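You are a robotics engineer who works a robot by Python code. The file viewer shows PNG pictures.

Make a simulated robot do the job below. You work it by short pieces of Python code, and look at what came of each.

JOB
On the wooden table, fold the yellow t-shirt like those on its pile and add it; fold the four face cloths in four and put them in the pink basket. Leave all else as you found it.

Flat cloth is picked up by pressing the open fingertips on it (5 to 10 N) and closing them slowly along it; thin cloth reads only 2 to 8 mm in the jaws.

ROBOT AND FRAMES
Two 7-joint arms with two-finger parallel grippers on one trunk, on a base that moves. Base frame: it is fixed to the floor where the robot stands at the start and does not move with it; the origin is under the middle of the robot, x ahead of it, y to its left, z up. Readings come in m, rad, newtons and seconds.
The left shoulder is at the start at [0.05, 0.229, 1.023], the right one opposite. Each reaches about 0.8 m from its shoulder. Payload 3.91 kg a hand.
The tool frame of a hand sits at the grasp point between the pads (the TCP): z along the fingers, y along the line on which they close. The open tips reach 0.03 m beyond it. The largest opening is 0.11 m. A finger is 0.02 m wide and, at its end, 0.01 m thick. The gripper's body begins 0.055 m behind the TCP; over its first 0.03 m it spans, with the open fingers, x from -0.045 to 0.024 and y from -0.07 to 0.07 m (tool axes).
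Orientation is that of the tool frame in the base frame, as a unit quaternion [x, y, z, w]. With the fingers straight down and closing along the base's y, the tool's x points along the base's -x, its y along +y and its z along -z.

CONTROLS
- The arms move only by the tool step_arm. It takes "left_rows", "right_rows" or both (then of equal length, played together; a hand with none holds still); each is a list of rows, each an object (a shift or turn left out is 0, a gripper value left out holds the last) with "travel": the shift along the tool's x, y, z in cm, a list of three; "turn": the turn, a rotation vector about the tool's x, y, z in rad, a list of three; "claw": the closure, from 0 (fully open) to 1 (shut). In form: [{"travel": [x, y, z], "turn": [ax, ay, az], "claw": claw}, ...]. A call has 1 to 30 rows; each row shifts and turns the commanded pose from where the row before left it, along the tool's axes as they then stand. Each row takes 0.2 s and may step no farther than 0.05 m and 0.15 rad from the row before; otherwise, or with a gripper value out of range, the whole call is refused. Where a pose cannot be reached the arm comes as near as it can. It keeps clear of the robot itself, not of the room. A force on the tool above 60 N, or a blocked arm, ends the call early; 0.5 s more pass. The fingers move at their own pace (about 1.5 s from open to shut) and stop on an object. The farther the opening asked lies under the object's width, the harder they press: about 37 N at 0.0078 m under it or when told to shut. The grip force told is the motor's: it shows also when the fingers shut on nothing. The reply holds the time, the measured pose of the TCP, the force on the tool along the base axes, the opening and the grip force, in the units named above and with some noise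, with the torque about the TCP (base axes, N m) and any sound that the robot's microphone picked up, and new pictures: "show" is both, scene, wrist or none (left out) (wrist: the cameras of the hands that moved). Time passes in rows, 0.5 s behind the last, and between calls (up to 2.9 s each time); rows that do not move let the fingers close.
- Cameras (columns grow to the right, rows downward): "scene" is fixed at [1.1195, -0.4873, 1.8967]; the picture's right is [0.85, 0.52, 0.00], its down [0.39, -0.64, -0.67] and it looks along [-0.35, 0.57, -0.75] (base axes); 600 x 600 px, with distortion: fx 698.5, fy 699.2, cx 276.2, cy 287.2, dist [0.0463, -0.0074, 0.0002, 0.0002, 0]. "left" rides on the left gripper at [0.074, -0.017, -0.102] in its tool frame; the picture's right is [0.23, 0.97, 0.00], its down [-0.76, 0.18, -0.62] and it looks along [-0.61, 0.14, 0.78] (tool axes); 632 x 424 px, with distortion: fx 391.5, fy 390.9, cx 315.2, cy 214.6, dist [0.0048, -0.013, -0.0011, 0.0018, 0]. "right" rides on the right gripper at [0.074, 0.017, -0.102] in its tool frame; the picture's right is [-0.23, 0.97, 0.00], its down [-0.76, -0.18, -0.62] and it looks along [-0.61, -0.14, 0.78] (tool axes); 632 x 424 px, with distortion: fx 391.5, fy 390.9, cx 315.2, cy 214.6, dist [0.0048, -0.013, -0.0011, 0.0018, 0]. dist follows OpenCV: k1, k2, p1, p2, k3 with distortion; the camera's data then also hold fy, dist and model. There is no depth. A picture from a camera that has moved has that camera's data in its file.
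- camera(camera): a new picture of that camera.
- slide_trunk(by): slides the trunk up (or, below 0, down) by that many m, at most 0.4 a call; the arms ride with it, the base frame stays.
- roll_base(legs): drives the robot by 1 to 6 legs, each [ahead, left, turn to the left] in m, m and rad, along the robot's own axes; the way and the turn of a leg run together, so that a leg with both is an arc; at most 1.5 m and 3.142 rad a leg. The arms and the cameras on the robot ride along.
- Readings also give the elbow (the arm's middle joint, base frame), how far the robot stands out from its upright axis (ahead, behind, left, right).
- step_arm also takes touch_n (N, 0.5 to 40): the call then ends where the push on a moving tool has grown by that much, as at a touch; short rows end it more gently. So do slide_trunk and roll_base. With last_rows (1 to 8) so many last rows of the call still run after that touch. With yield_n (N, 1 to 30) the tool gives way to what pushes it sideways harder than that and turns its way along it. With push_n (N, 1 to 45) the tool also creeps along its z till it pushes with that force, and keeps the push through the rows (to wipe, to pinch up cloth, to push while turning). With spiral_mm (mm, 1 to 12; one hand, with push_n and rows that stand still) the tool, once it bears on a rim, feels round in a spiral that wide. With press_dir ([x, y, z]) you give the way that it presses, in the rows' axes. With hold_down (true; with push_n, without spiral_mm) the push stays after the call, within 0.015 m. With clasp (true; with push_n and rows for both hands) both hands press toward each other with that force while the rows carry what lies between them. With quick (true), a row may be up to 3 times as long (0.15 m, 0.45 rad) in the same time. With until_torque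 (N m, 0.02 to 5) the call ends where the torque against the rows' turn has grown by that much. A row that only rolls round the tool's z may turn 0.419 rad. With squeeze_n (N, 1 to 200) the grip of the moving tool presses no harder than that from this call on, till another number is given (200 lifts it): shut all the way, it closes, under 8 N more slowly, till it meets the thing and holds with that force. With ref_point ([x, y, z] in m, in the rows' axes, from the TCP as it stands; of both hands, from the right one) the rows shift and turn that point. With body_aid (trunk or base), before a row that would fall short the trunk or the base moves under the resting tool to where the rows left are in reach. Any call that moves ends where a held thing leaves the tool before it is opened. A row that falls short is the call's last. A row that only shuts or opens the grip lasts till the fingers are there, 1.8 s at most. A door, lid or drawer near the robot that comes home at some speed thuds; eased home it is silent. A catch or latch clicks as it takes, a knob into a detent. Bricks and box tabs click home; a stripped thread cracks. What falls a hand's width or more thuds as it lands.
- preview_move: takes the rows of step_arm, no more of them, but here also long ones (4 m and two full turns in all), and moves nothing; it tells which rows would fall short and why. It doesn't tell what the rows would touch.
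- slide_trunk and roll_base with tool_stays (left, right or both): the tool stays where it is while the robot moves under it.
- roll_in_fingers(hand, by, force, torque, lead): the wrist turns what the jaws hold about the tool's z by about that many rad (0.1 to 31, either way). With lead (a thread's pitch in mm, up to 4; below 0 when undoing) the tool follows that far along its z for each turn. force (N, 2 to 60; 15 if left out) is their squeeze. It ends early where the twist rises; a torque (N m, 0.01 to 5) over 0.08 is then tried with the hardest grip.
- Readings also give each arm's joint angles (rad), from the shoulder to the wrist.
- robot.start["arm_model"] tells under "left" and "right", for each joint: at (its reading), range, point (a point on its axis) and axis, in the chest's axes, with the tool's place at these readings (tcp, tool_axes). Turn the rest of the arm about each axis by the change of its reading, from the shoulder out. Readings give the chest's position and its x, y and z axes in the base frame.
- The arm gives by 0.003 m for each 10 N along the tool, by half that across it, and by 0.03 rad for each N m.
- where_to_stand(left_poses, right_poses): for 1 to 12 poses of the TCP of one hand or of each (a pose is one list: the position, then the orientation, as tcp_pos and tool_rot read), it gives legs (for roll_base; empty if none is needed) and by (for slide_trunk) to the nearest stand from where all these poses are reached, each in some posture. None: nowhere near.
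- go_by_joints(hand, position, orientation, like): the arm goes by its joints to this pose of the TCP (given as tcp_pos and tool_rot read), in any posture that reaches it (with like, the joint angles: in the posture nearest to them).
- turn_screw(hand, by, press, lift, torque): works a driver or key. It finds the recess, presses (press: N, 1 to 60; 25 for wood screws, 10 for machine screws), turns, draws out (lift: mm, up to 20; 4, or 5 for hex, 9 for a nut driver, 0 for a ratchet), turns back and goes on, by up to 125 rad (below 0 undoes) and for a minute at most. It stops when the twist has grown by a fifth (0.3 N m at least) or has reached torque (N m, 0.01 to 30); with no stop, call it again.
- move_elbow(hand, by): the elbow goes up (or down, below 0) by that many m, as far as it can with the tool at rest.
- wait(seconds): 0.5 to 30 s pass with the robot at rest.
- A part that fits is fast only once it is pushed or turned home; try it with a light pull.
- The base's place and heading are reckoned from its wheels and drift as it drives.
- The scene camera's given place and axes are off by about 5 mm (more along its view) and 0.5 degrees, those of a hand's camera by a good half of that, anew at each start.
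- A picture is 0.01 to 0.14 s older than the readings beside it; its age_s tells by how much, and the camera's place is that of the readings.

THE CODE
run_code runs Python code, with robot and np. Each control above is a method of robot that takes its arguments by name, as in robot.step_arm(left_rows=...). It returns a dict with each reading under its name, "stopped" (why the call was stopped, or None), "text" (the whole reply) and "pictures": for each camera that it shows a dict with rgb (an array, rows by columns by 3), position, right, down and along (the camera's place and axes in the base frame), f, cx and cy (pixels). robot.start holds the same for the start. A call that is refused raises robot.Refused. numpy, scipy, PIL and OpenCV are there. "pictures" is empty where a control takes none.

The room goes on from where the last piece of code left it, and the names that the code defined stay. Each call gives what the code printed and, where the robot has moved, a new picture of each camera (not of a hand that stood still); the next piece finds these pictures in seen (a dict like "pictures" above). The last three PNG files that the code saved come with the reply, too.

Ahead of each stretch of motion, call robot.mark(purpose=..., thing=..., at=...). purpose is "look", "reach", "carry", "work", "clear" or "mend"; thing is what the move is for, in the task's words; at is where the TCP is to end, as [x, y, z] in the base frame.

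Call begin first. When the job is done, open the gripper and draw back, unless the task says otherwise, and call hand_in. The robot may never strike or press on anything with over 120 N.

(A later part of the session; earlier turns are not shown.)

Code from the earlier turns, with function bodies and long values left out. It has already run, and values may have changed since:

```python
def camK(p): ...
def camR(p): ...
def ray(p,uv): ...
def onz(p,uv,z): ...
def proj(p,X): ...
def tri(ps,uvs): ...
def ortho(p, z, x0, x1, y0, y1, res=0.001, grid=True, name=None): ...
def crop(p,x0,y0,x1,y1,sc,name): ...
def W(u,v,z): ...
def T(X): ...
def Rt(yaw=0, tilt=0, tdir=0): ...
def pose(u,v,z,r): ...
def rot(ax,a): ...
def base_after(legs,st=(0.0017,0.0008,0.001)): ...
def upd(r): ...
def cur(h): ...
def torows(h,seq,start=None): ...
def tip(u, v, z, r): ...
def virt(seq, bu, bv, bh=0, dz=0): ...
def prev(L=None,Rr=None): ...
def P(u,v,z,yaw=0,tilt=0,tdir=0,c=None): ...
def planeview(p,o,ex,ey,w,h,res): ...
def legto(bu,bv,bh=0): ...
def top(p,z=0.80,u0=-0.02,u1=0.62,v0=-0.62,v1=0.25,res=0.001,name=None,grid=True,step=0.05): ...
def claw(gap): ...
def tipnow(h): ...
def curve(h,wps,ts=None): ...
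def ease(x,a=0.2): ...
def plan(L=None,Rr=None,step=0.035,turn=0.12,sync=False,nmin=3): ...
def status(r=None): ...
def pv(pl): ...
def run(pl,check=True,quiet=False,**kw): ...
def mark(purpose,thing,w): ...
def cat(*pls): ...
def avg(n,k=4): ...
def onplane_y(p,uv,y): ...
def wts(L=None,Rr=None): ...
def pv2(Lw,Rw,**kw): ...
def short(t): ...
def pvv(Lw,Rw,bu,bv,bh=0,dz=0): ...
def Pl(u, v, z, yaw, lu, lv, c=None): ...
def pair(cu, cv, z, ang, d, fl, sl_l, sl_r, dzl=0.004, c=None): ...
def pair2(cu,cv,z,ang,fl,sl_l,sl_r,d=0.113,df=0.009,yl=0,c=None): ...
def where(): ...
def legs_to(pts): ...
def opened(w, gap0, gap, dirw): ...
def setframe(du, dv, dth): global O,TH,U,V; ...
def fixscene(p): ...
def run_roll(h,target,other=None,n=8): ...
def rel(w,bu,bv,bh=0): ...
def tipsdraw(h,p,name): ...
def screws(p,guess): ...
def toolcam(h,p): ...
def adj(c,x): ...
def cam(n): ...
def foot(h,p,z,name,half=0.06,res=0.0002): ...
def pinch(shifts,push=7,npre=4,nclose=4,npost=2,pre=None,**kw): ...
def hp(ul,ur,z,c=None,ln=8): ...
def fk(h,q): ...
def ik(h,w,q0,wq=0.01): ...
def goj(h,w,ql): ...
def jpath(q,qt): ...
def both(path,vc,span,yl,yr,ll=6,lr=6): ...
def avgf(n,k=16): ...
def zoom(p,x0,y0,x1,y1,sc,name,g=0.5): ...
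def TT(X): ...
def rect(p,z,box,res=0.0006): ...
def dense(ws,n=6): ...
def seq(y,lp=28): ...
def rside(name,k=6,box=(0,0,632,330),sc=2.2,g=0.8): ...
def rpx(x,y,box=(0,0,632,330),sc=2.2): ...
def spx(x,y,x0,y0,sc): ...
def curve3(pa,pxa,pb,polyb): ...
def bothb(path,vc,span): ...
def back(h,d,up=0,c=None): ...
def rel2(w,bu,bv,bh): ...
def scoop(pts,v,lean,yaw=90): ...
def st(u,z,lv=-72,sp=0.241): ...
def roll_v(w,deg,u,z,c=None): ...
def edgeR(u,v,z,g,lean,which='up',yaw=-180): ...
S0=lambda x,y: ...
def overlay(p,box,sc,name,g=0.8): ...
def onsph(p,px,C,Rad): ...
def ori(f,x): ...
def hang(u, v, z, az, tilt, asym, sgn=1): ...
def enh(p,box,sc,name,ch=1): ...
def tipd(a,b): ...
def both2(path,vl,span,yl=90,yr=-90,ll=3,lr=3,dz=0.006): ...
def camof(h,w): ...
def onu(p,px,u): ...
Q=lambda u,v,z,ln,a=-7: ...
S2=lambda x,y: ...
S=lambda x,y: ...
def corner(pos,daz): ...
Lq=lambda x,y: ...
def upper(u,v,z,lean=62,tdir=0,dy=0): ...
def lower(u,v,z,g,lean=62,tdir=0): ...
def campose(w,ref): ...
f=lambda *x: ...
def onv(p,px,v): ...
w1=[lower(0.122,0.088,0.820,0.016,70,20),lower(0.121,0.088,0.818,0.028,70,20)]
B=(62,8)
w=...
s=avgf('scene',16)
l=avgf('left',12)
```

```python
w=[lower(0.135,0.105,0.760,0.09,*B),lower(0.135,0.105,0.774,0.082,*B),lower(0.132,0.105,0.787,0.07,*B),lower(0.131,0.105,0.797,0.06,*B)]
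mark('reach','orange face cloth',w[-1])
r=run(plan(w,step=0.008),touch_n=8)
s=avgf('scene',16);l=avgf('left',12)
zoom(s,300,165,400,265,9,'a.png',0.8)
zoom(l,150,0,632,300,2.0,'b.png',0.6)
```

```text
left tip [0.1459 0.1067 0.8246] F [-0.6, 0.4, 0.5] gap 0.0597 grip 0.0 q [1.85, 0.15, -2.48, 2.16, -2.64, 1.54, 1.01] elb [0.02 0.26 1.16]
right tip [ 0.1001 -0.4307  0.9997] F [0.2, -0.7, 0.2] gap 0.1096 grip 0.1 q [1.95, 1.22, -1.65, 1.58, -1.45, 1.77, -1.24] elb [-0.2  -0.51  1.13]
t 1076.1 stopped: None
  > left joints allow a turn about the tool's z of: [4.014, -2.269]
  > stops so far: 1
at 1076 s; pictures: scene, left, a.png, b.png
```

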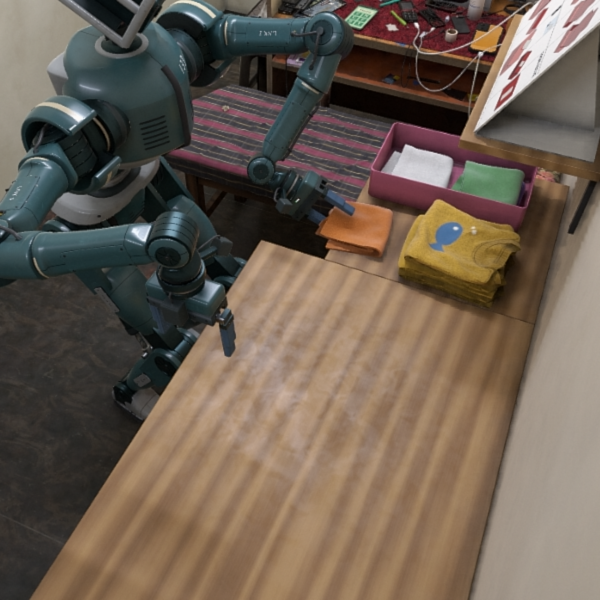

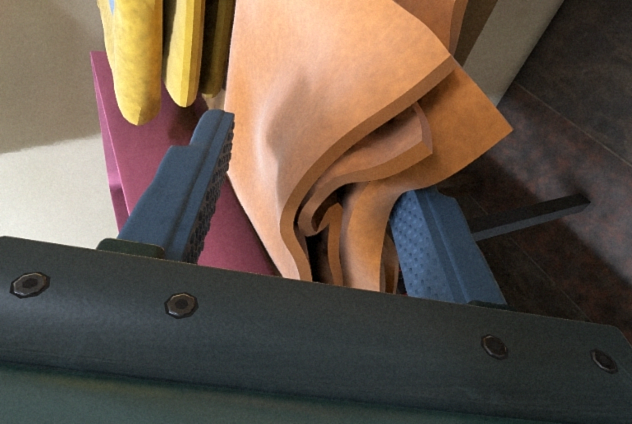

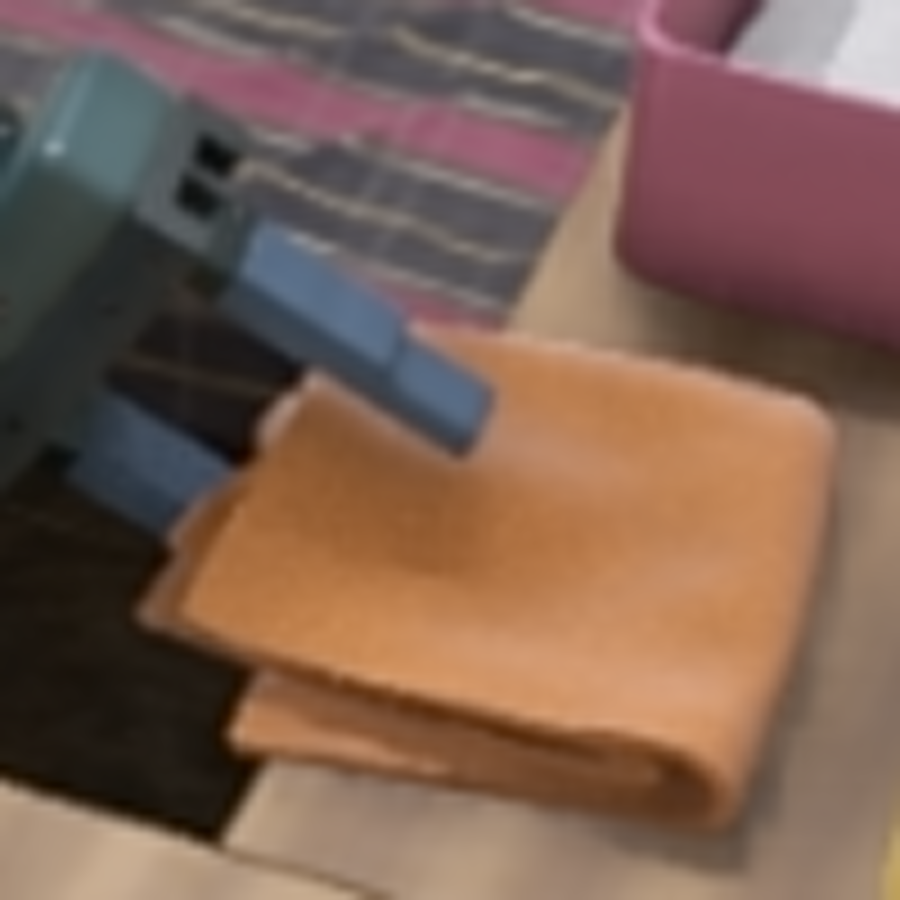

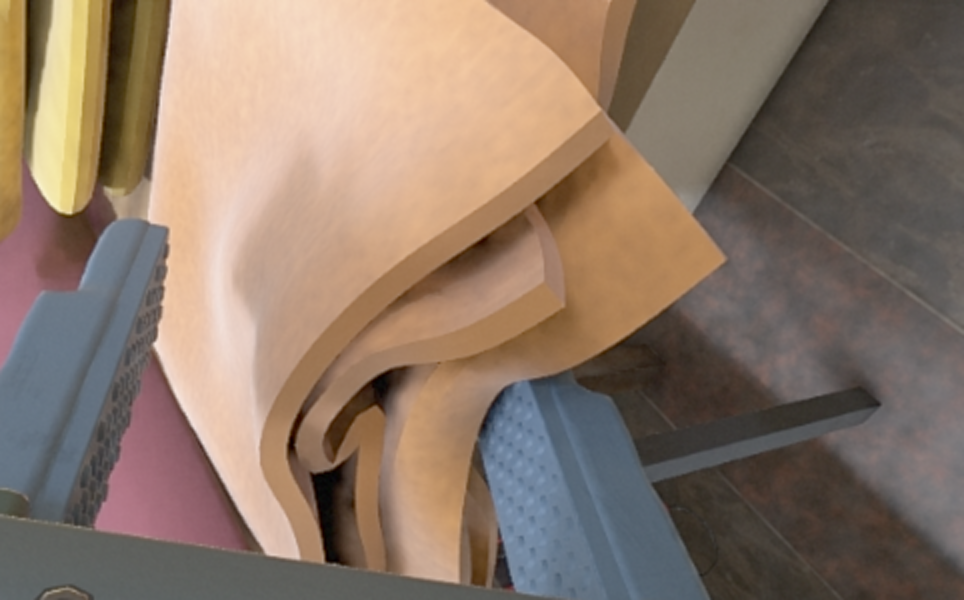

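```python
def onuu(p,px,u):
    o=T(np.array(p['position']));X=T(onz(p,px,0.7)[0]);d=X-o;return o+d*(u-o[0])/d[0]
for nm,px in (('L2corner',(430,148)),('L2 mid',(350,182)),('crest',(302,215)),('turn',(308,232)),('foot',(337.5,205)),('far',(337,280)),('L1corner',(453,60)),('L3corner',(512,131)),('L3 at finger',(400,195))):
    print(nm,[onuu(l,f(*px)-f(7.5,2.5),u).round(3).tolist() for u in (0.10,0.11,0.12,0.13)])
zoom(l,270,130,430,290,6,'b.png',0.5)
```

```text
L2corner [[0.1, 0.066, 0.83], [0.11, 0.075, 0.816], [0.12, 0.084, 0.802], [0.13, 0.093, 0.789]]
L2 mid [[0.1, 0.075, 0.85], [0.11, 0.086, 0.84], [0.12, 0.096, 0.83], [0.13, 0.107, 0.82]]
crest [[0.1, 0.084, 0.86], [0.11, 0.097, 0.852], [0.12, 0.109, 0.844], [0.13, 0.122, 0.836]]
turn [[0.1, 0.092, 0.856], [0.11, 0.106, 0.848], [0.12, 0.12, 0.839], [0.13, 0.133, 0.83]]
foot [[0.1, 0.083, 0.851], [0.11, 0.095, 0.841], [0.12, 0.107, 0.831], [0.13, 0.119, 0.821]]
far [[0.1, 0.122, 0.836], [0.11, 0.142, 0.824], [0.12, 0.161, 0.811], [0.13, 0.181, 0.799]]
L1corner [[0.1, 0.044, 0.838], [0.11, 0.048, 0.826], [0.12, 0.053, 0.814], [0.13, 0.058, 0.802]]
L3corner [[0.1, 0.062, 0.802], [0.11, 0.07, 0.783], [0.12, 0.079, 0.763], [0.13, 0.087, 0.744]]
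L3 at finger [[0.1, 0.082, 0.831], [0.11, 0.094, 0.817], [0.12, 0.107, 0.803], [0.13, 0.119, 0.79]]
at 1076 s; pictures: b.png
```

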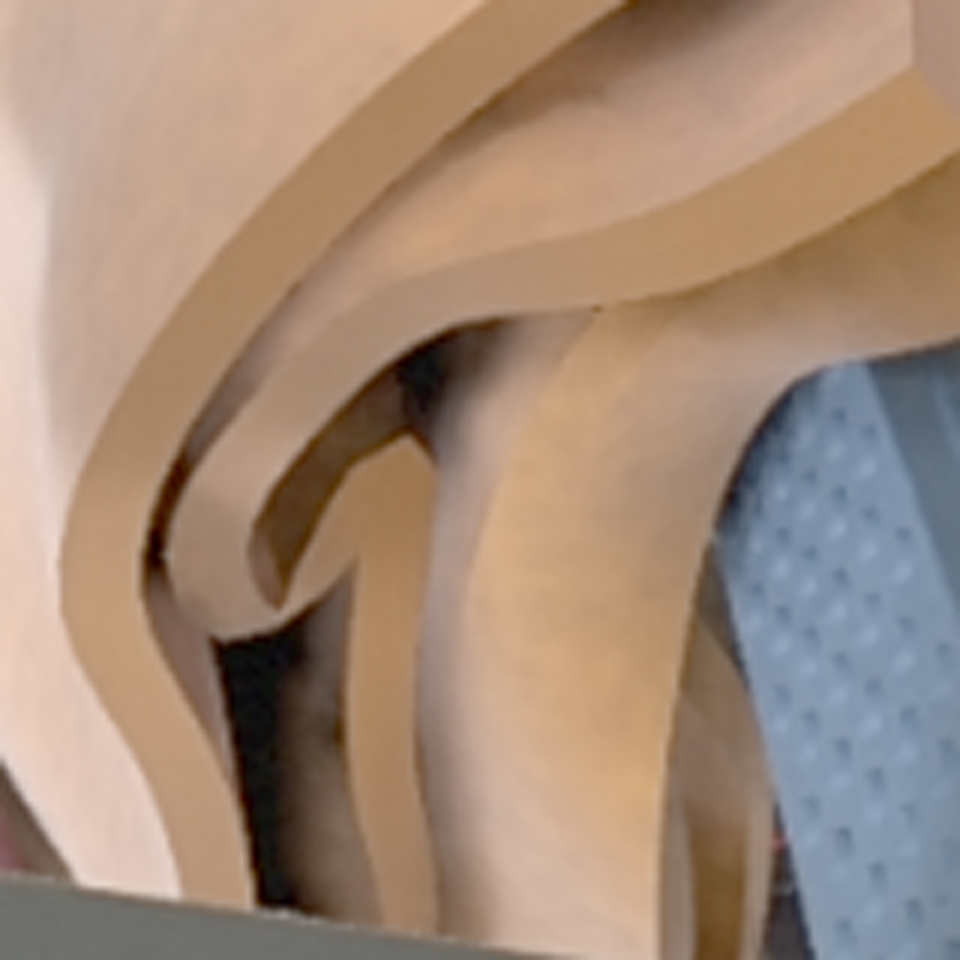

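```python
w=[lower(0.132,0.094,0.799,0.056,*B),lower(0.134,0.092,0.806,0.046,*B)]
mark('reach','orange face cloth',w[-1])
r=run(plan(w,step=0.007),touch_n=8,quiet=True)
w=[lower(0.136,0.092,0.809,0.032,*B),lower(0.137,0.092,0.810,0.02,*B),lower(0.137,0.092,0.812,0,*B)]
r=run({'left':w+[w[-1]]*4},squeeze_n=20)
s=avgf('scene',16);l=avgf('left',12)
zoom(s,300,165,400,265,9,'a.png',0.8)
zoom(l,200,0,560,300,2.8,'b.png',0.6)
```

```text
left tip [0.1384 0.0925 0.8161] F [0.0, 0.6, 1.0] gap 0.011 grip 12.9 q [1.83, 0.09, -2.46, 2.13, -2.61, 1.57, 1.03] elb [0.03 0.24 1.15]
right tip [ 0.1001 -0.4307  0.9997] F [0.2, -0.8, 0.4] gap 0.1096 grip 0.2 q [1.95, 1.21, -1.65, 1.57, -1.45, 1.78, -1.25] elb [-0.2  -0.51  1.13]
t 1079.0 stopped: None
  > left joints allow a turn about the tool's z of: [4.189, -2.269]
  > stops so far: 1
at 1079 s; pictures: scene, left, a.png, b.png
```

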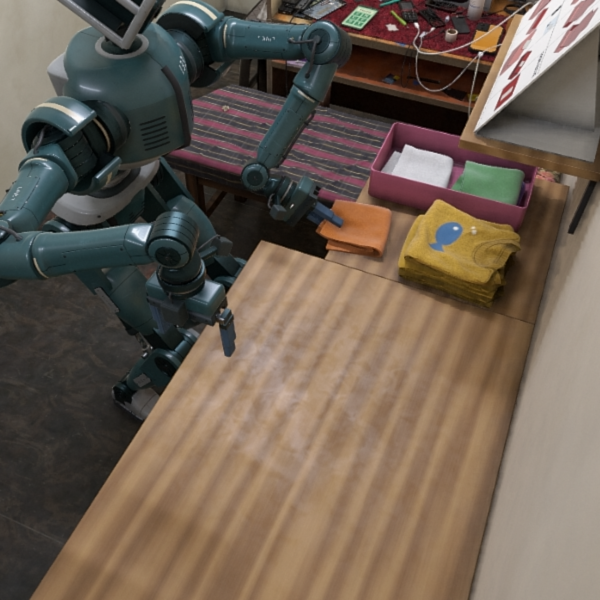

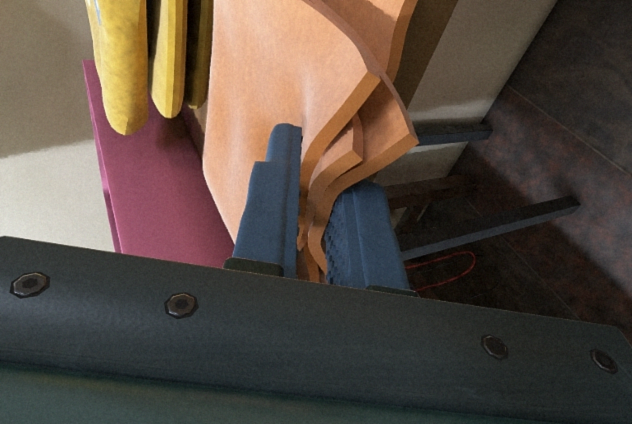

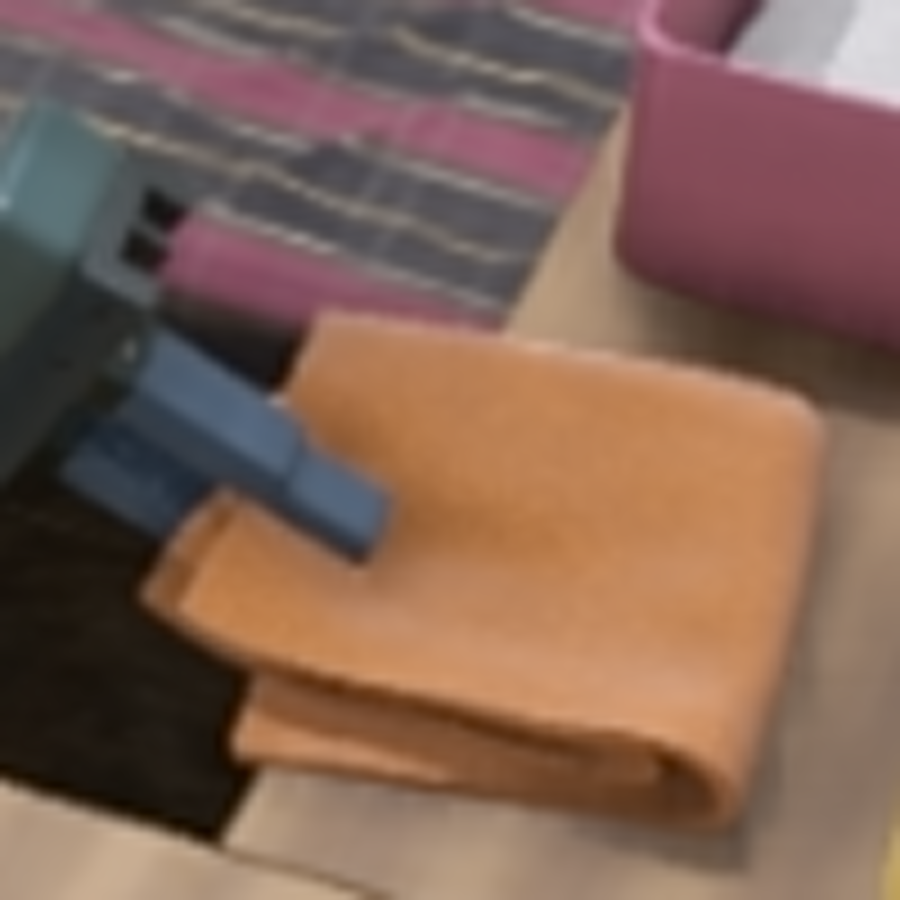

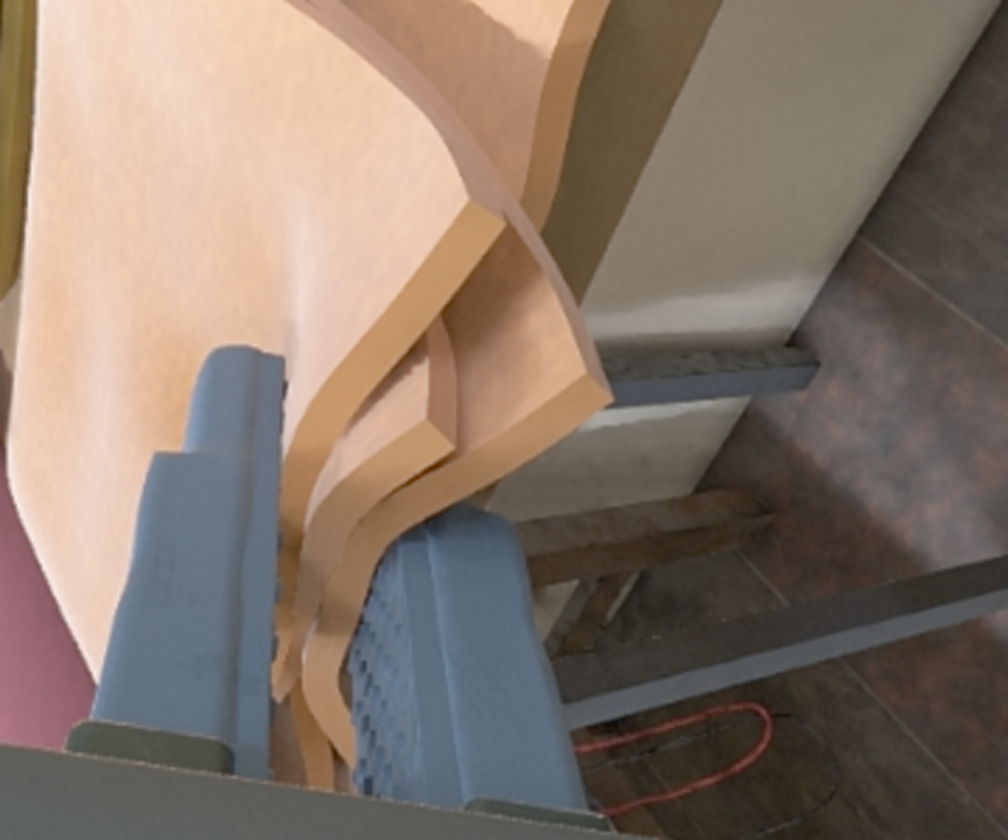

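```python
w=[P(0.141,0.093,0.84,98,61,8),P(0.148,0.097,0.868,97,58,7)]
mark('carry','orange face cloth',w[-1])
r=run(plan(w,step=0.014))
s=avgf('scene',16);l=avgf('left',12)
zoom(s,300,165,400,265,9,'a.png',0.8)
zoom(l,200,0,560,300,2.8,'b.png',0.6)
```

```text
left tip [0.1479 0.0967 0.8675] F [-0.3, 0.4, 0.0] gap 0.0102 grip 19.3 q [2.0, 0.21, -2.38, 2.21, -2.5, 1.44, 0.89] elb [0.01 0.28 1.2 ]
right tip [ 0.1001 -0.4306  0.9998] F [0.5, -1.0, 0.3] gap 0.1096 grip 0.0 q [1.95, 1.21, -1.65, 1.57, -1.45, 1.78, -1.25] elb [-0.2  -0.51  1.13]
t 1080.4 stopped: None
  > left joints allow a turn about the tool's z of: [4.014, -2.618]
  > stops so far: 1
at 1081 s; pictures: scene, left, a.png, b.png
```

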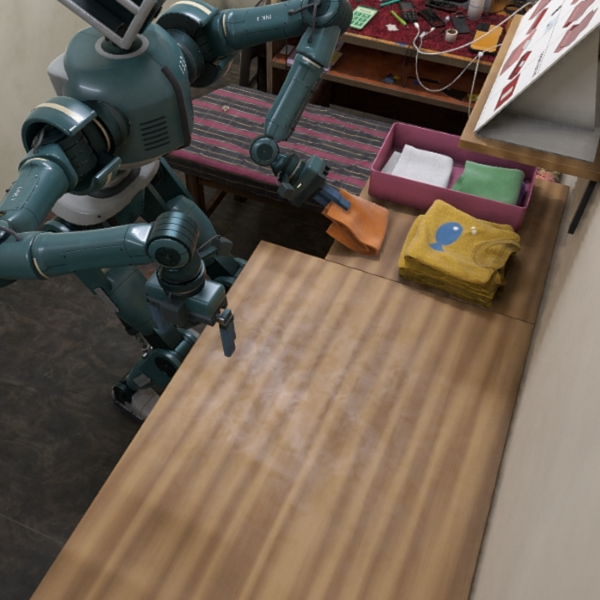

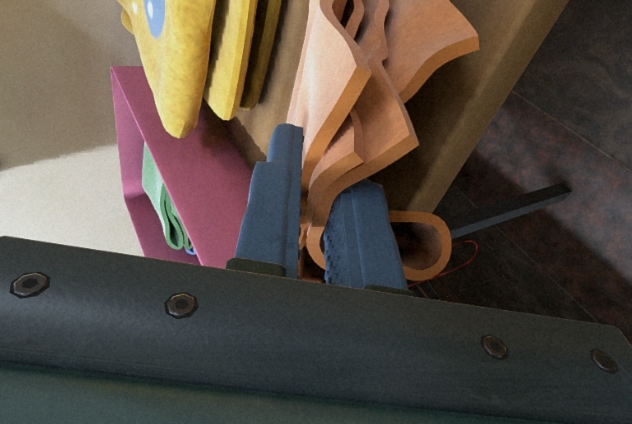

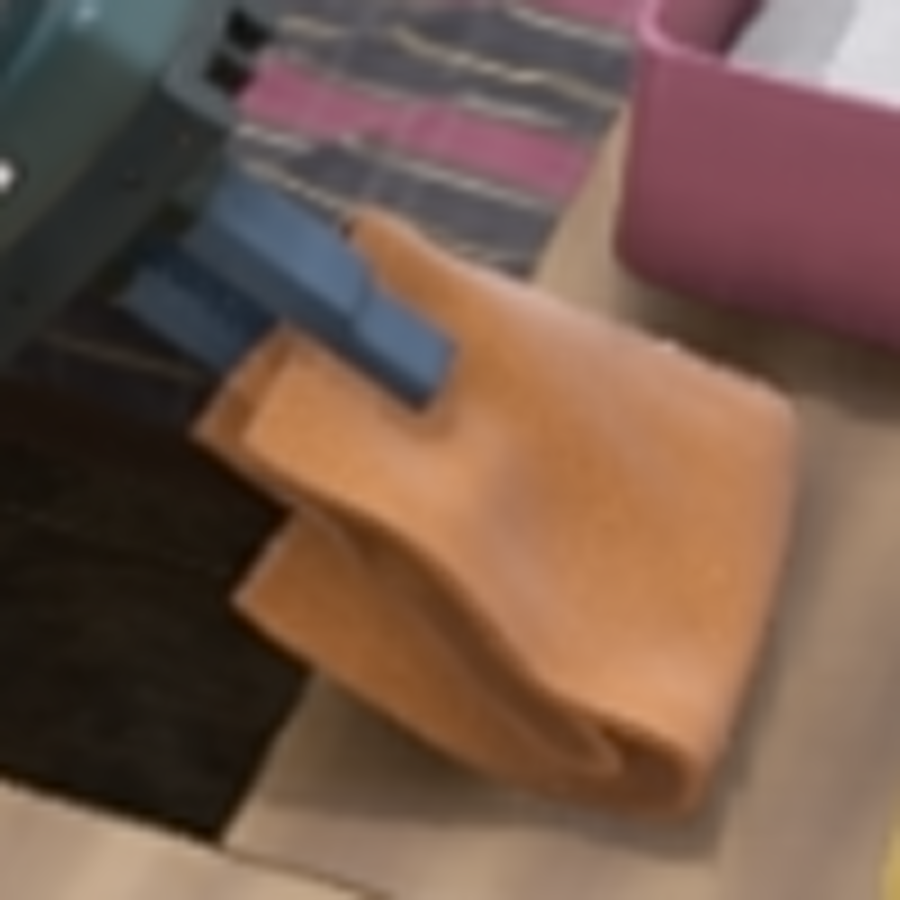

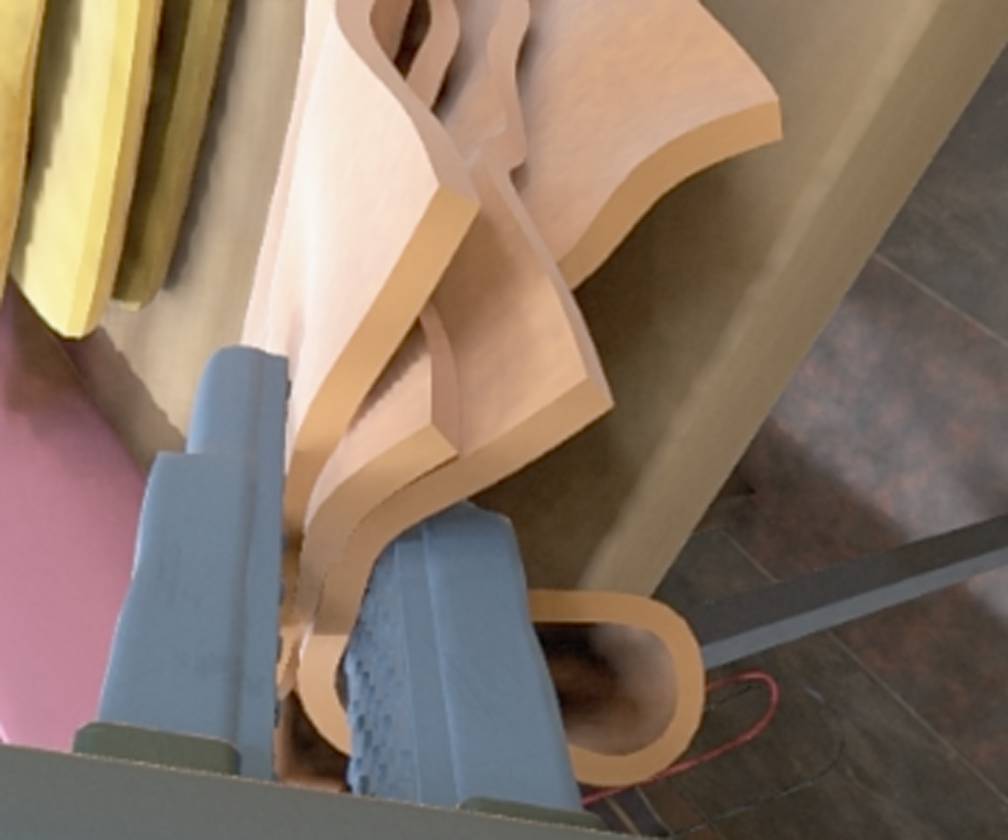

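```python
s=avgf('scene',32)
zoom(s,355,110,545,235,5,'a.png',0.8)
p,r_=cur('left');y=r_.apply([0,1,0]);y*=np.sign(y[2]);x=r_.apply([1,0,0]);z=r_.apply([0,0,1])
for sx in (1,-1):
  for t_ in (0.005,0.015):
    X=p+0.03*z+t_*y+sx*0.01*x;print(sx,t_,proj(s,X)[0].round(1))
print('seen near-inner',(300+420/9,165+405/9),'far-outer',(300+455/9,165+345/9))
```

```text
1 0.005 [341.5 210.2]
1 0.015 [344.1 207.8]
-1 0.005 [343.5 204.4]
-1 0.015 [346.2 201.9]
seen near-inner (346.6666666666667, 210.0) far-outer (350.55555555555554, 203.33333333333334)
at 1081 s; pictures: a.png
```

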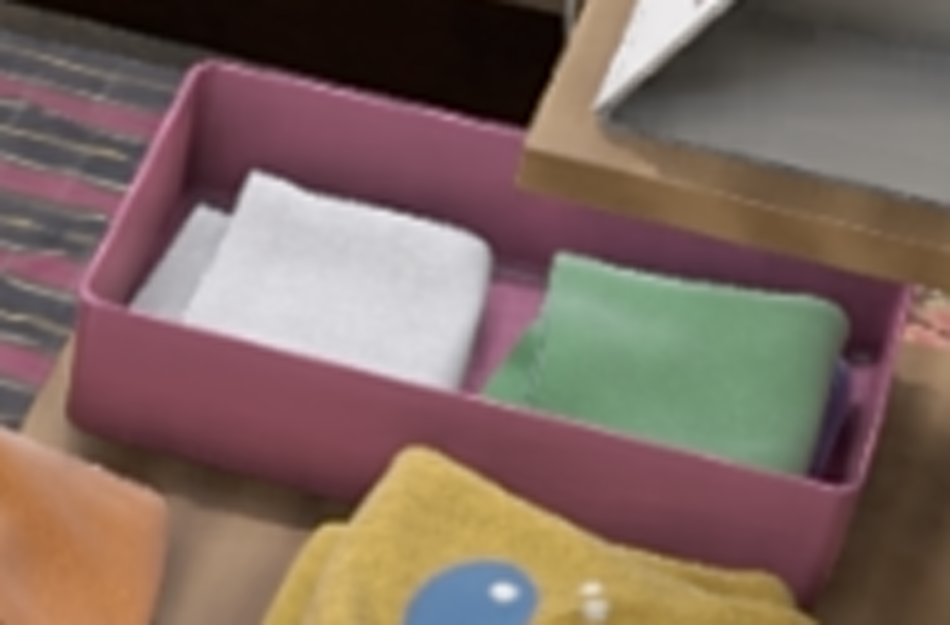

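```python
off=f(3.6,1.6)
for nm,xy,z in (('rim near-front',(76,298),0.884),('rim far-front',(200,58),0.884),('rim near-back',(860,497),0.884),('rim far mid',(520,128),0.884),('white far end corner',(252,172),0.83),('white fold far',(490,245),0.84),('white fold near',(455,392),0.835),('white low far',(203,207),0.815),('green far end',(556,255),0.86),('green low',(487,392),0.846)):
    px=f(355+xy[0]/5,110+xy[1]/5);print(nm,T(onz(s,px,z)[0]).round(3),T(onz(s,px-off,z)[0]).round(3))
w=[P(0.168,0.125,0.975,93,52,3),P(0.195,0.19,1.016,90,51),P(0.256,0.30,1.016,90,50),P(0.282,0.318,0.985,90,50)]
print(pv(plan(w,step=0.03)))
```

```text
rim near-front [0.168 0.23  0.884] [0.159 0.232 0.884]
rim far-front [0.165 0.43  0.884] [0.155 0.433 0.884]
rim near-back [0.519 0.234 0.884] [0.511 0.237 0.884]
rim far mid [0.322 0.435 0.884] [0.313 0.438 0.884]
white far end corner [0.201 0.425 0.83 ] [0.19  0.427 0.83 ]
white fold far [0.325 0.401 0.84 ] [0.315 0.403 0.84 ]
white fold near [0.336 0.294 0.835] [0.327 0.296 0.835]
white low far [0.183 0.408 0.815] [0.172 0.41  0.815]
green far end [0.358 0.379 0.86 ] [0.349 0.381 0.86 ]
green low [0.351 0.286 0.846] [0.342 0.289 0.846]
every row is in reach
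at 1081 s; pictures: scene
```

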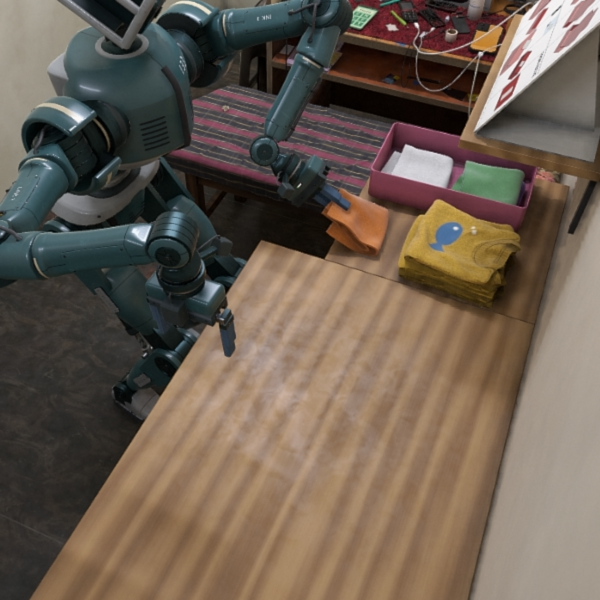

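```python
w=[P(0.168,0.125,0.975,93,52,3),P(0.195,0.19,1.016,90,51),P(0.256,0.30,1.016,90,50),P(0.280,0.324,0.990,90,50)]
mark('carry','orange face cloth',w[-1])
r=run(plan(w,step=0.026))
s=avgf('scene',24);l=avgf('left',12)
zoom(s,370,70,520,220,6,'a.png',0.8)
zoom(l,100,0,560,300,2.2,'b.png',0.7)
```

```text
left tip [0.281  0.3244 0.9906] F [-0.6, 0.2, 0.1] gap 0.0101 grip 18.6 q [2.14, 1.1, -2.15, 1.84, -2.07, 0.86, -0.55] elb [-0.13  0.5   1.16]
right tip [ 0.1001 -0.4307  0.9998] F [0.2, -0.9, 0.1] gap 0.1096 grip 0.0 q [1.95, 1.21, -1.65, 1.58, -1.45, 1.78, -1.25] elb [-0.2  -0.51  1.13]
t 1084.9 stopped: None
  > left joints allow a turn about the tool's z of: [2.443, -3.665]
  > stops so far: 1
at 1086 s; pictures: scene, left, a.png, b.png
```

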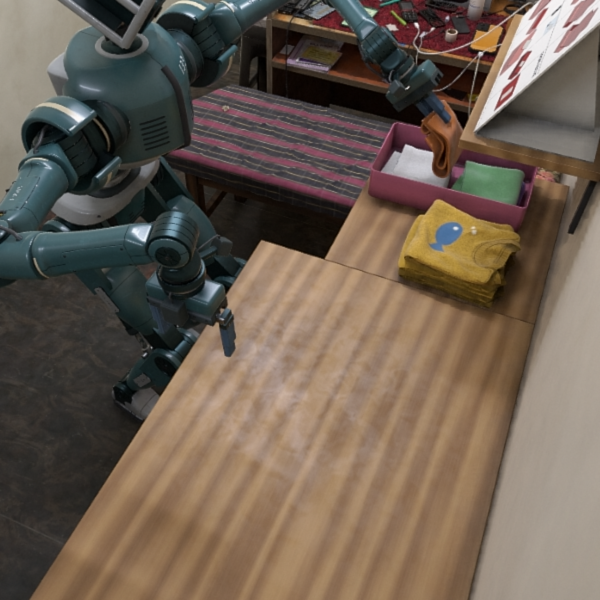

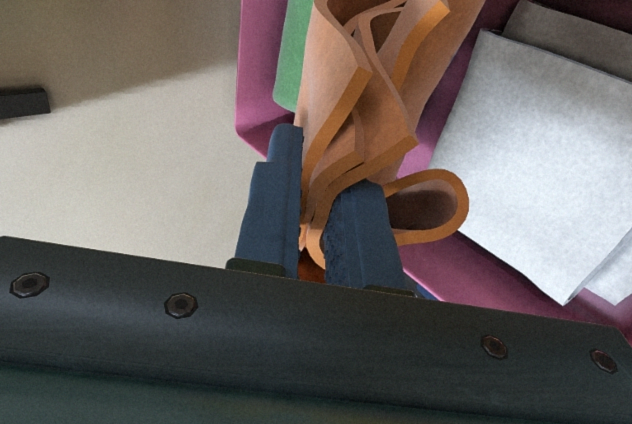

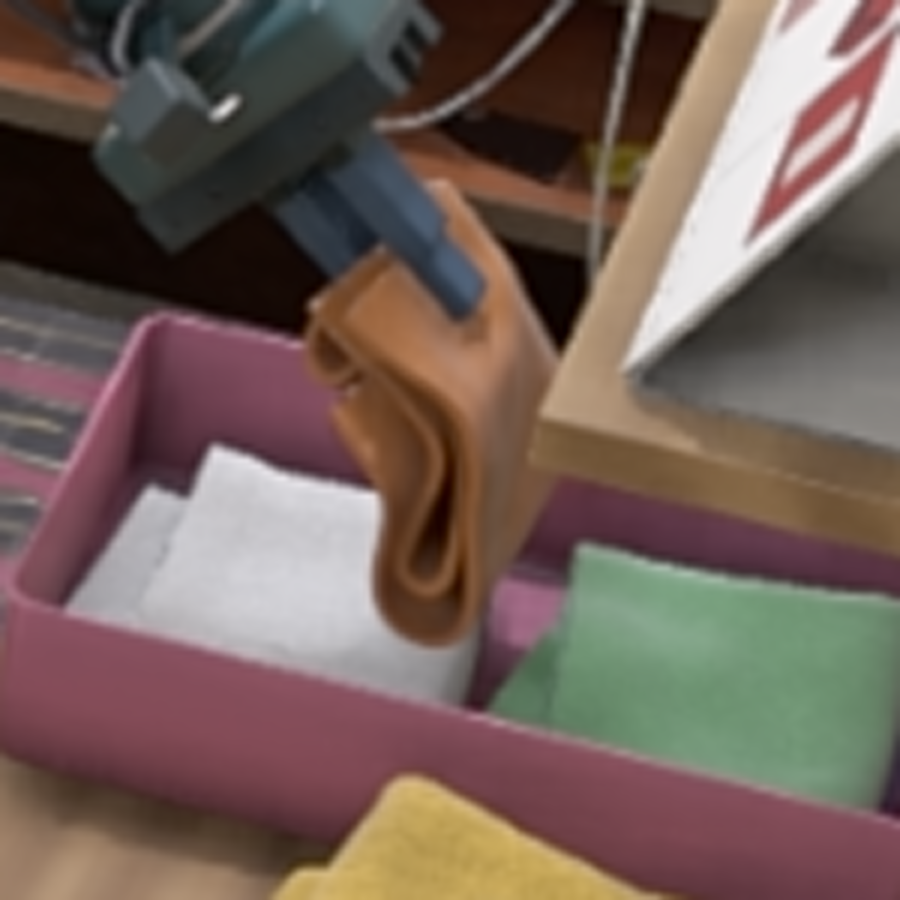

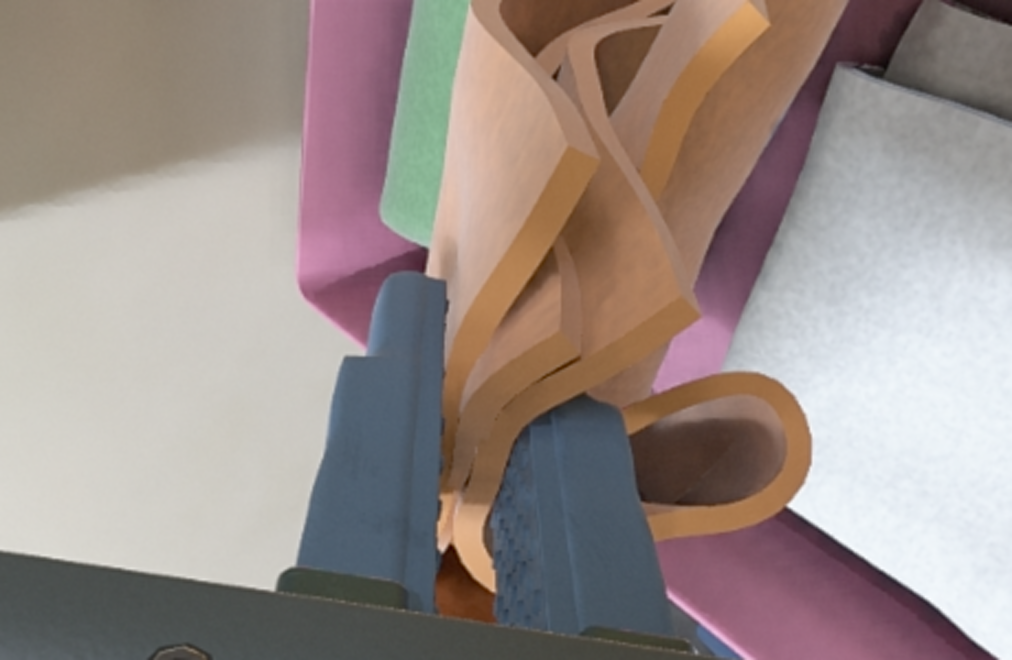

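```python
def onv(p,px,v):
    o=T(np.array(p['position']));X=T(onz(p,px,0.7)[0]);d=X-o;return o+d*(v-o[1])/d[1]
sp=lambda x,y:f(370+x/6,70+y/6)-off
X,e=tri([s,l],[sp(312,350),f(467,200)-f(7.5,2.5)]);print('tube?',T(X).round(3),e)
X,e=tri([s,l],[sp(332,410),f(449,8)-f(7.5,2.5)]);print('L4',T(X).round(3),e)
X,e=tri([s,l],[sp(310,303),f(417,142)-f(7.5,2.5)]);print('L3',T(X).round(3),e)
X,e=tri([s,l],[sp(328,318),f(371,71)-f(7.5,2.5)]);print('L1',T(X).round(3),e)
print('tube rays',[onv(l,f(467,200)-f(7.5,2.5),v).round(3).tolist() for v in (0.34,0.36,0.38,0.40)])
print('fold near',[onv(s,sp(430,645),v).round(3).tolist() for v in (0.26,0.27,0.28,0.29)])
print('far side',[onv(s,sp(556,375),v).round(3).tolist() for v in (0.38,0.39,0.40,0.41)])
print('far fold',[onv(s,sp(552,490),v).round(3).tolist() for v in (0.38,0.39,0.40,0.41)])
print('far top corner',[onv(s,sp(440,182),v).round(3).tolist() for v in (0.38,0.39,0.40,0.41)])
for px in ((484,28),(565,305),(521,0)):print('white',px,T(onz(l,f(*px)-f(7.5,2.5),0.83)[0]).round(3))
```

```text
tube? [0.239 0.327 0.954] [array([-1.5,  0.9]), array([-10.1,   0.9])]
L4 [0.262 0.266 0.976] [array([-0.6,  0.4]), array([-5.5,  1.4])]
L3 [0.242 0.296 0.997] [array([-0.5,  0.4]), array([-4.8,  1.2])]
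L1 [0.255 0.28  1.007] [array([ 0.6, -0.5]), array([ 6. , -2.1])]
tube rays [[0.245, 0.34, 0.926], [0.257, 0.36, 0.89], [0.27, 0.38, 0.854], [0.282, 0.4, 0.817]]
fold near [[0.317, 0.26, 0.891], [0.316, 0.27, 0.883], [0.314, 0.28, 0.875], [0.313, 0.29, 0.867]]
far side [[0.326, 0.38, 0.935], [0.325, 0.39, 0.928], [0.324, 0.4, 0.921], [0.322, 0.41, 0.914]]
far fold [[0.334, 0.38, 0.884], [0.333, 0.39, 0.877], [0.332, 0.4, 0.869], [0.331, 0.41, 0.862]]
far top corner [[0.268, 0.38, 1.005], [0.266, 0.39, 0.998], [0.265, 0.4, 0.992], [0.263, 0.41, 0.985]]
white (484, 28) [0.323 0.288 0.83 ]
white (565, 305) [0.187 0.414 0.83 ]
white (521, 0) [0.309 0.267 0.83 ]
at 1086 s; pictures: none, as the robot has not moved
```

```python
w=[P(0.296,0.325,0.992,90,32),P(0.308,0.326,0.985,90,12)]
mark('carry','orange face cloth',w[-1])
r=run(plan(w,step=0.02,turn=0.1))
s=avgf('scene',24);l=avgf('left',12)
zoom(s,370,70,520,220,6,'a.png',0.8)
zoom(l,100,0,560,300,2.2,'b.png',0.7)
```

```text
left tip [0.308  0.3255 0.9844] F [-0.3, -0.3, -0.3] gap 0.0099 grip 18.2 q [1.99, 0.63, -2.05, 0.96, -1.23, 1.4, -1.27] elb [-0.03  0.4   1.19]
right tip [ 0.1001 -0.4306  0.9998] F [0.2, -0.9, 0.0] gap 0.1096 grip 0.1 q [1.95, 1.21, -1.65, 1.58, -1.45, 1.78, -1.24] elb [-0.2  -0.51  1.13]
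t 1087.7 stopped: None
  > left joints allow a turn about the tool's z of: [1.745, -4.363]
  > stops so far: 1
at 1088 s; pictures: scene, left, a.png, b.png
```

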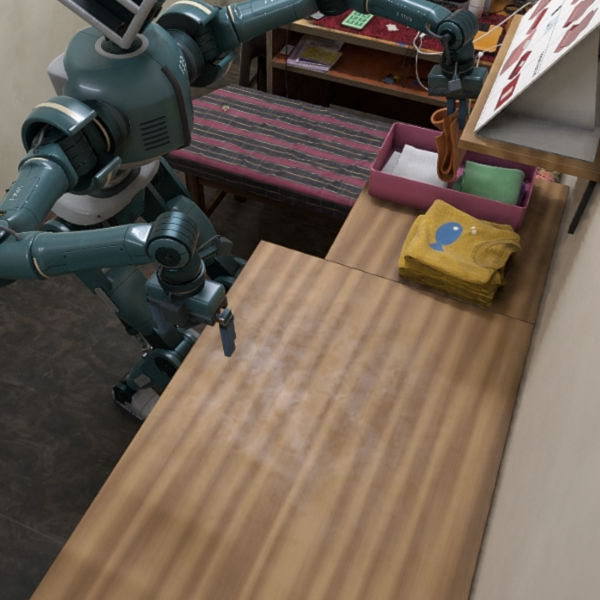

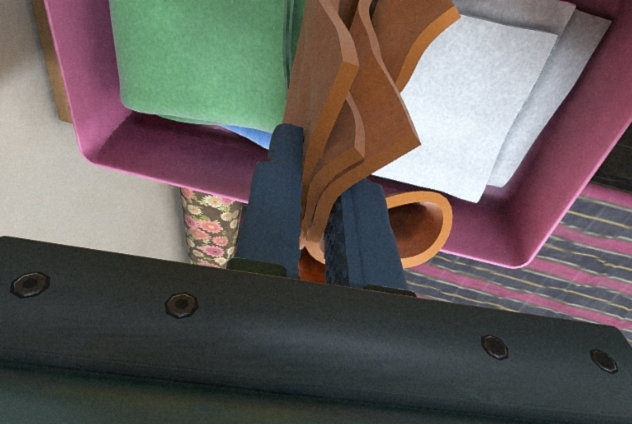

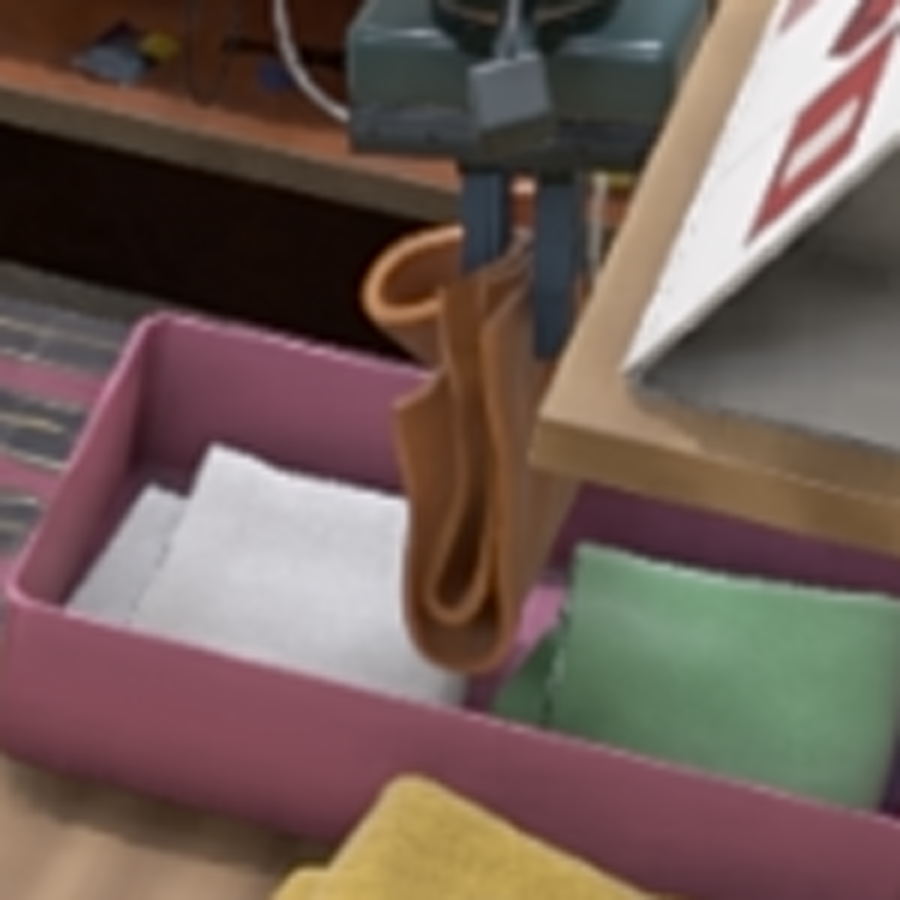

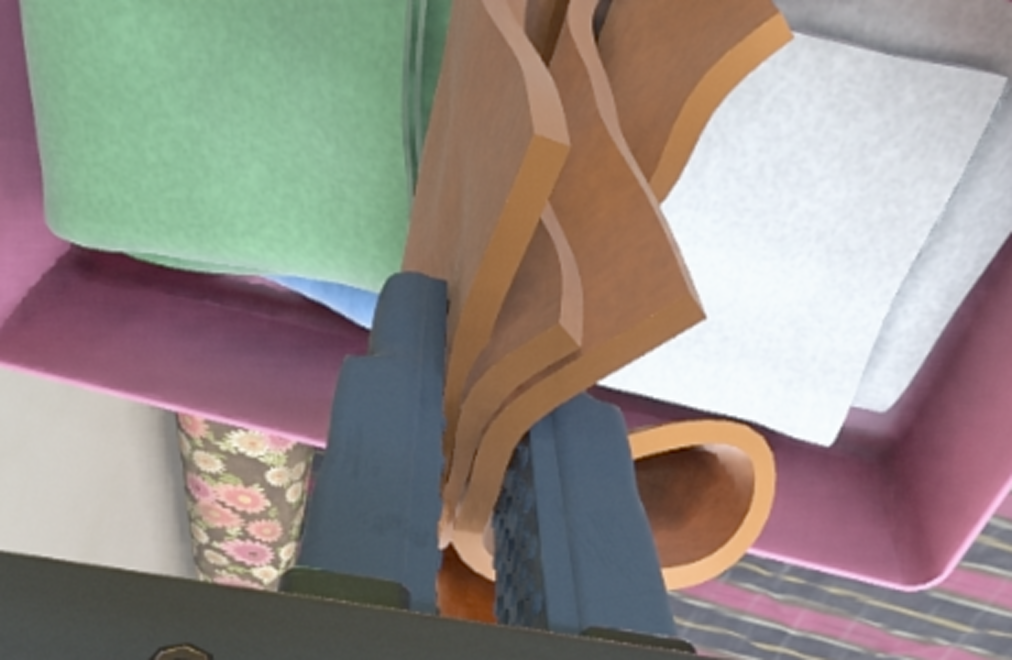

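```python
ho=f(7.5,2.5)
for nm,a_,b_ in (('tube apex',sp(364,292),f(451,203)),('tube apex b',sp(372,268),f(449,236)),('L4',sp(397,405),f(460,17)),('L3',sp(443,288),f(420,144)),('L1',sp(484,325),f(349,65))):
    X,e=tri([s,l],[a_,b_-ho]);print(nm,T(X).round(3),e)
print('fold near',[onv(s,sp(465,672),v).round(3).tolist() for v in (0.26,0.27,0.28,0.29)])
print('fold far',[onv(s,sp(577,485),v).round(3).tolist() for v in (0.38,0.39,0.40,0.41)])
for nm,px,z in (('rim far-front',(524,268),0.884),('rim front',(632,118),0.884),('rim far back',(88,163),0.884),('white far corner',(478,202),0.828),('white near corner',(557,35),0.828),('white low far',(502,187),0.812),('white low near',(611,18),0.812),('green end',(287,60),0.86)):
    print(nm,T(onz(l,f(*px)-ho,z)[0]).round(3))
```

```text
tube apex [0.256 0.327 0.987] [array([-0.2, -0.1]), array([-1.4, -0.8])]
tube apex b [0.254 0.338 0.991] [array([-0.8, -0.7]), array([-5.3, -3.8])]
L4 [0.282 0.268 0.985] [array([-1.5, -0.5]), array([-11.9,  -2.9])]
L3 [0.285 0.295 1.019] [array([-2. , -0.7]), array([-16.2,  -5.2])]
L1 [0.306 0.282 1.015] [array([-0.9,  0. ]), array([-7.1, -0.2])]
fold near [[0.332, 0.26, 0.883], [0.33, 0.27, 0.875], [0.329, 0.28, 0.867], [0.328, 0.29, 0.859]]
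fold far [[0.343, 0.38, 0.889], [0.342, 0.39, 0.882], [0.341, 0.4, 0.874], [0.34, 0.41, 0.867]]
rim far-front [0.153 0.421 0.884]
rim front [0.157 0.303 0.884]
rim far back [0.494 0.449 0.884]
white far corner [0.185 0.411 0.828]
white near corner [0.196 0.281 0.828]
white low far [0.168 0.399 0.812]
white low near [0.166 0.265 0.812]
green end [0.355 0.334 0.86 ]
at 1088 s; pictures: none, as the robot has not moved
```

```python
turn=[P(0.280,0.328,1.012,115,12),P(0.256,0.335,1.018,160,12),P(0.256,0.342,1.018,210,13),P(0.272,0.346,1.012,250,18),P(0.290,0.347,0.992,270,28)]
lay=[P(0.292,0.347,0.955,270,32),P(0.290,0.347,0.935,270,36),P(0.266,0.347,0.912,270,40),P(0.240,0.347,0.884,270,36),P(0.221,0.347,0.852,270,28)]
pl=plan(turn,step=0.03,turn=0.145);print(len(pl['left']));print(pv(pl))
pl2=plan(turn+lay,step=0.03,turn=0.145);print(len(pl2['left']));print(pv(pl2))
```

```text
28
every row is in reach
42
every row is in reach
at 1088 s; pictures: scene
```

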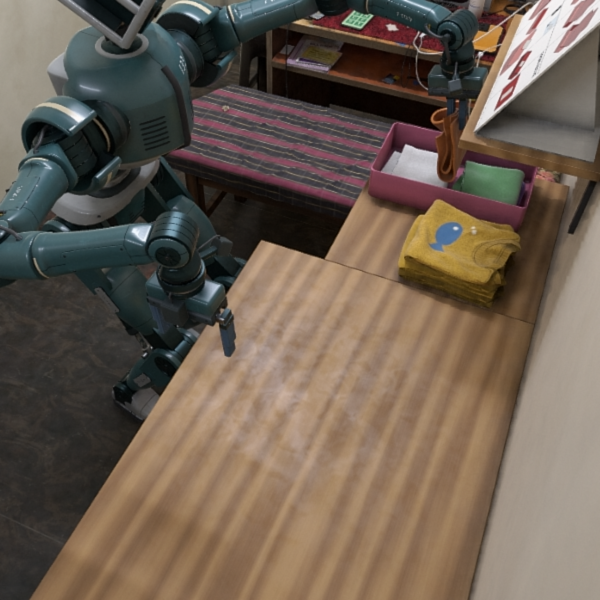

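```python
mark('carry','orange face cloth',turn[-1])
r=run(pl)
s=avgf('scene',32);l=avgf('left',12)
zoom(s,380,80,500,200,8,'a.png',0.8)
zoom(l,100,0,560,300,2.2,'b.png',0.7)
```

```text
left tip [0.2895 0.3467 0.9921] F [-0.4, 0.0, -0.2] gap 0.0098 grip 18.2 q [2.15, 0.91, -2.13, 1.43, -1.46, 1.11, 2.1] elb [-0.09  0.46  1.19]
right tip [ 0.1002 -0.4306  0.9998] F [-0.1, -0.9, 0.2] gap 0.1096 grip 0.1 q [1.95, 1.21, -1.65, 1.58, -1.45, 1.78, -1.25] elb [-0.2  -0.51  1.13]
t 1094.0 stopped: None
  > left joints allow a turn about the tool's z of: [5.061, -0.873]
  > stops so far: 1
at 1095 s; pictures: scene, left, a.png, b.png
```

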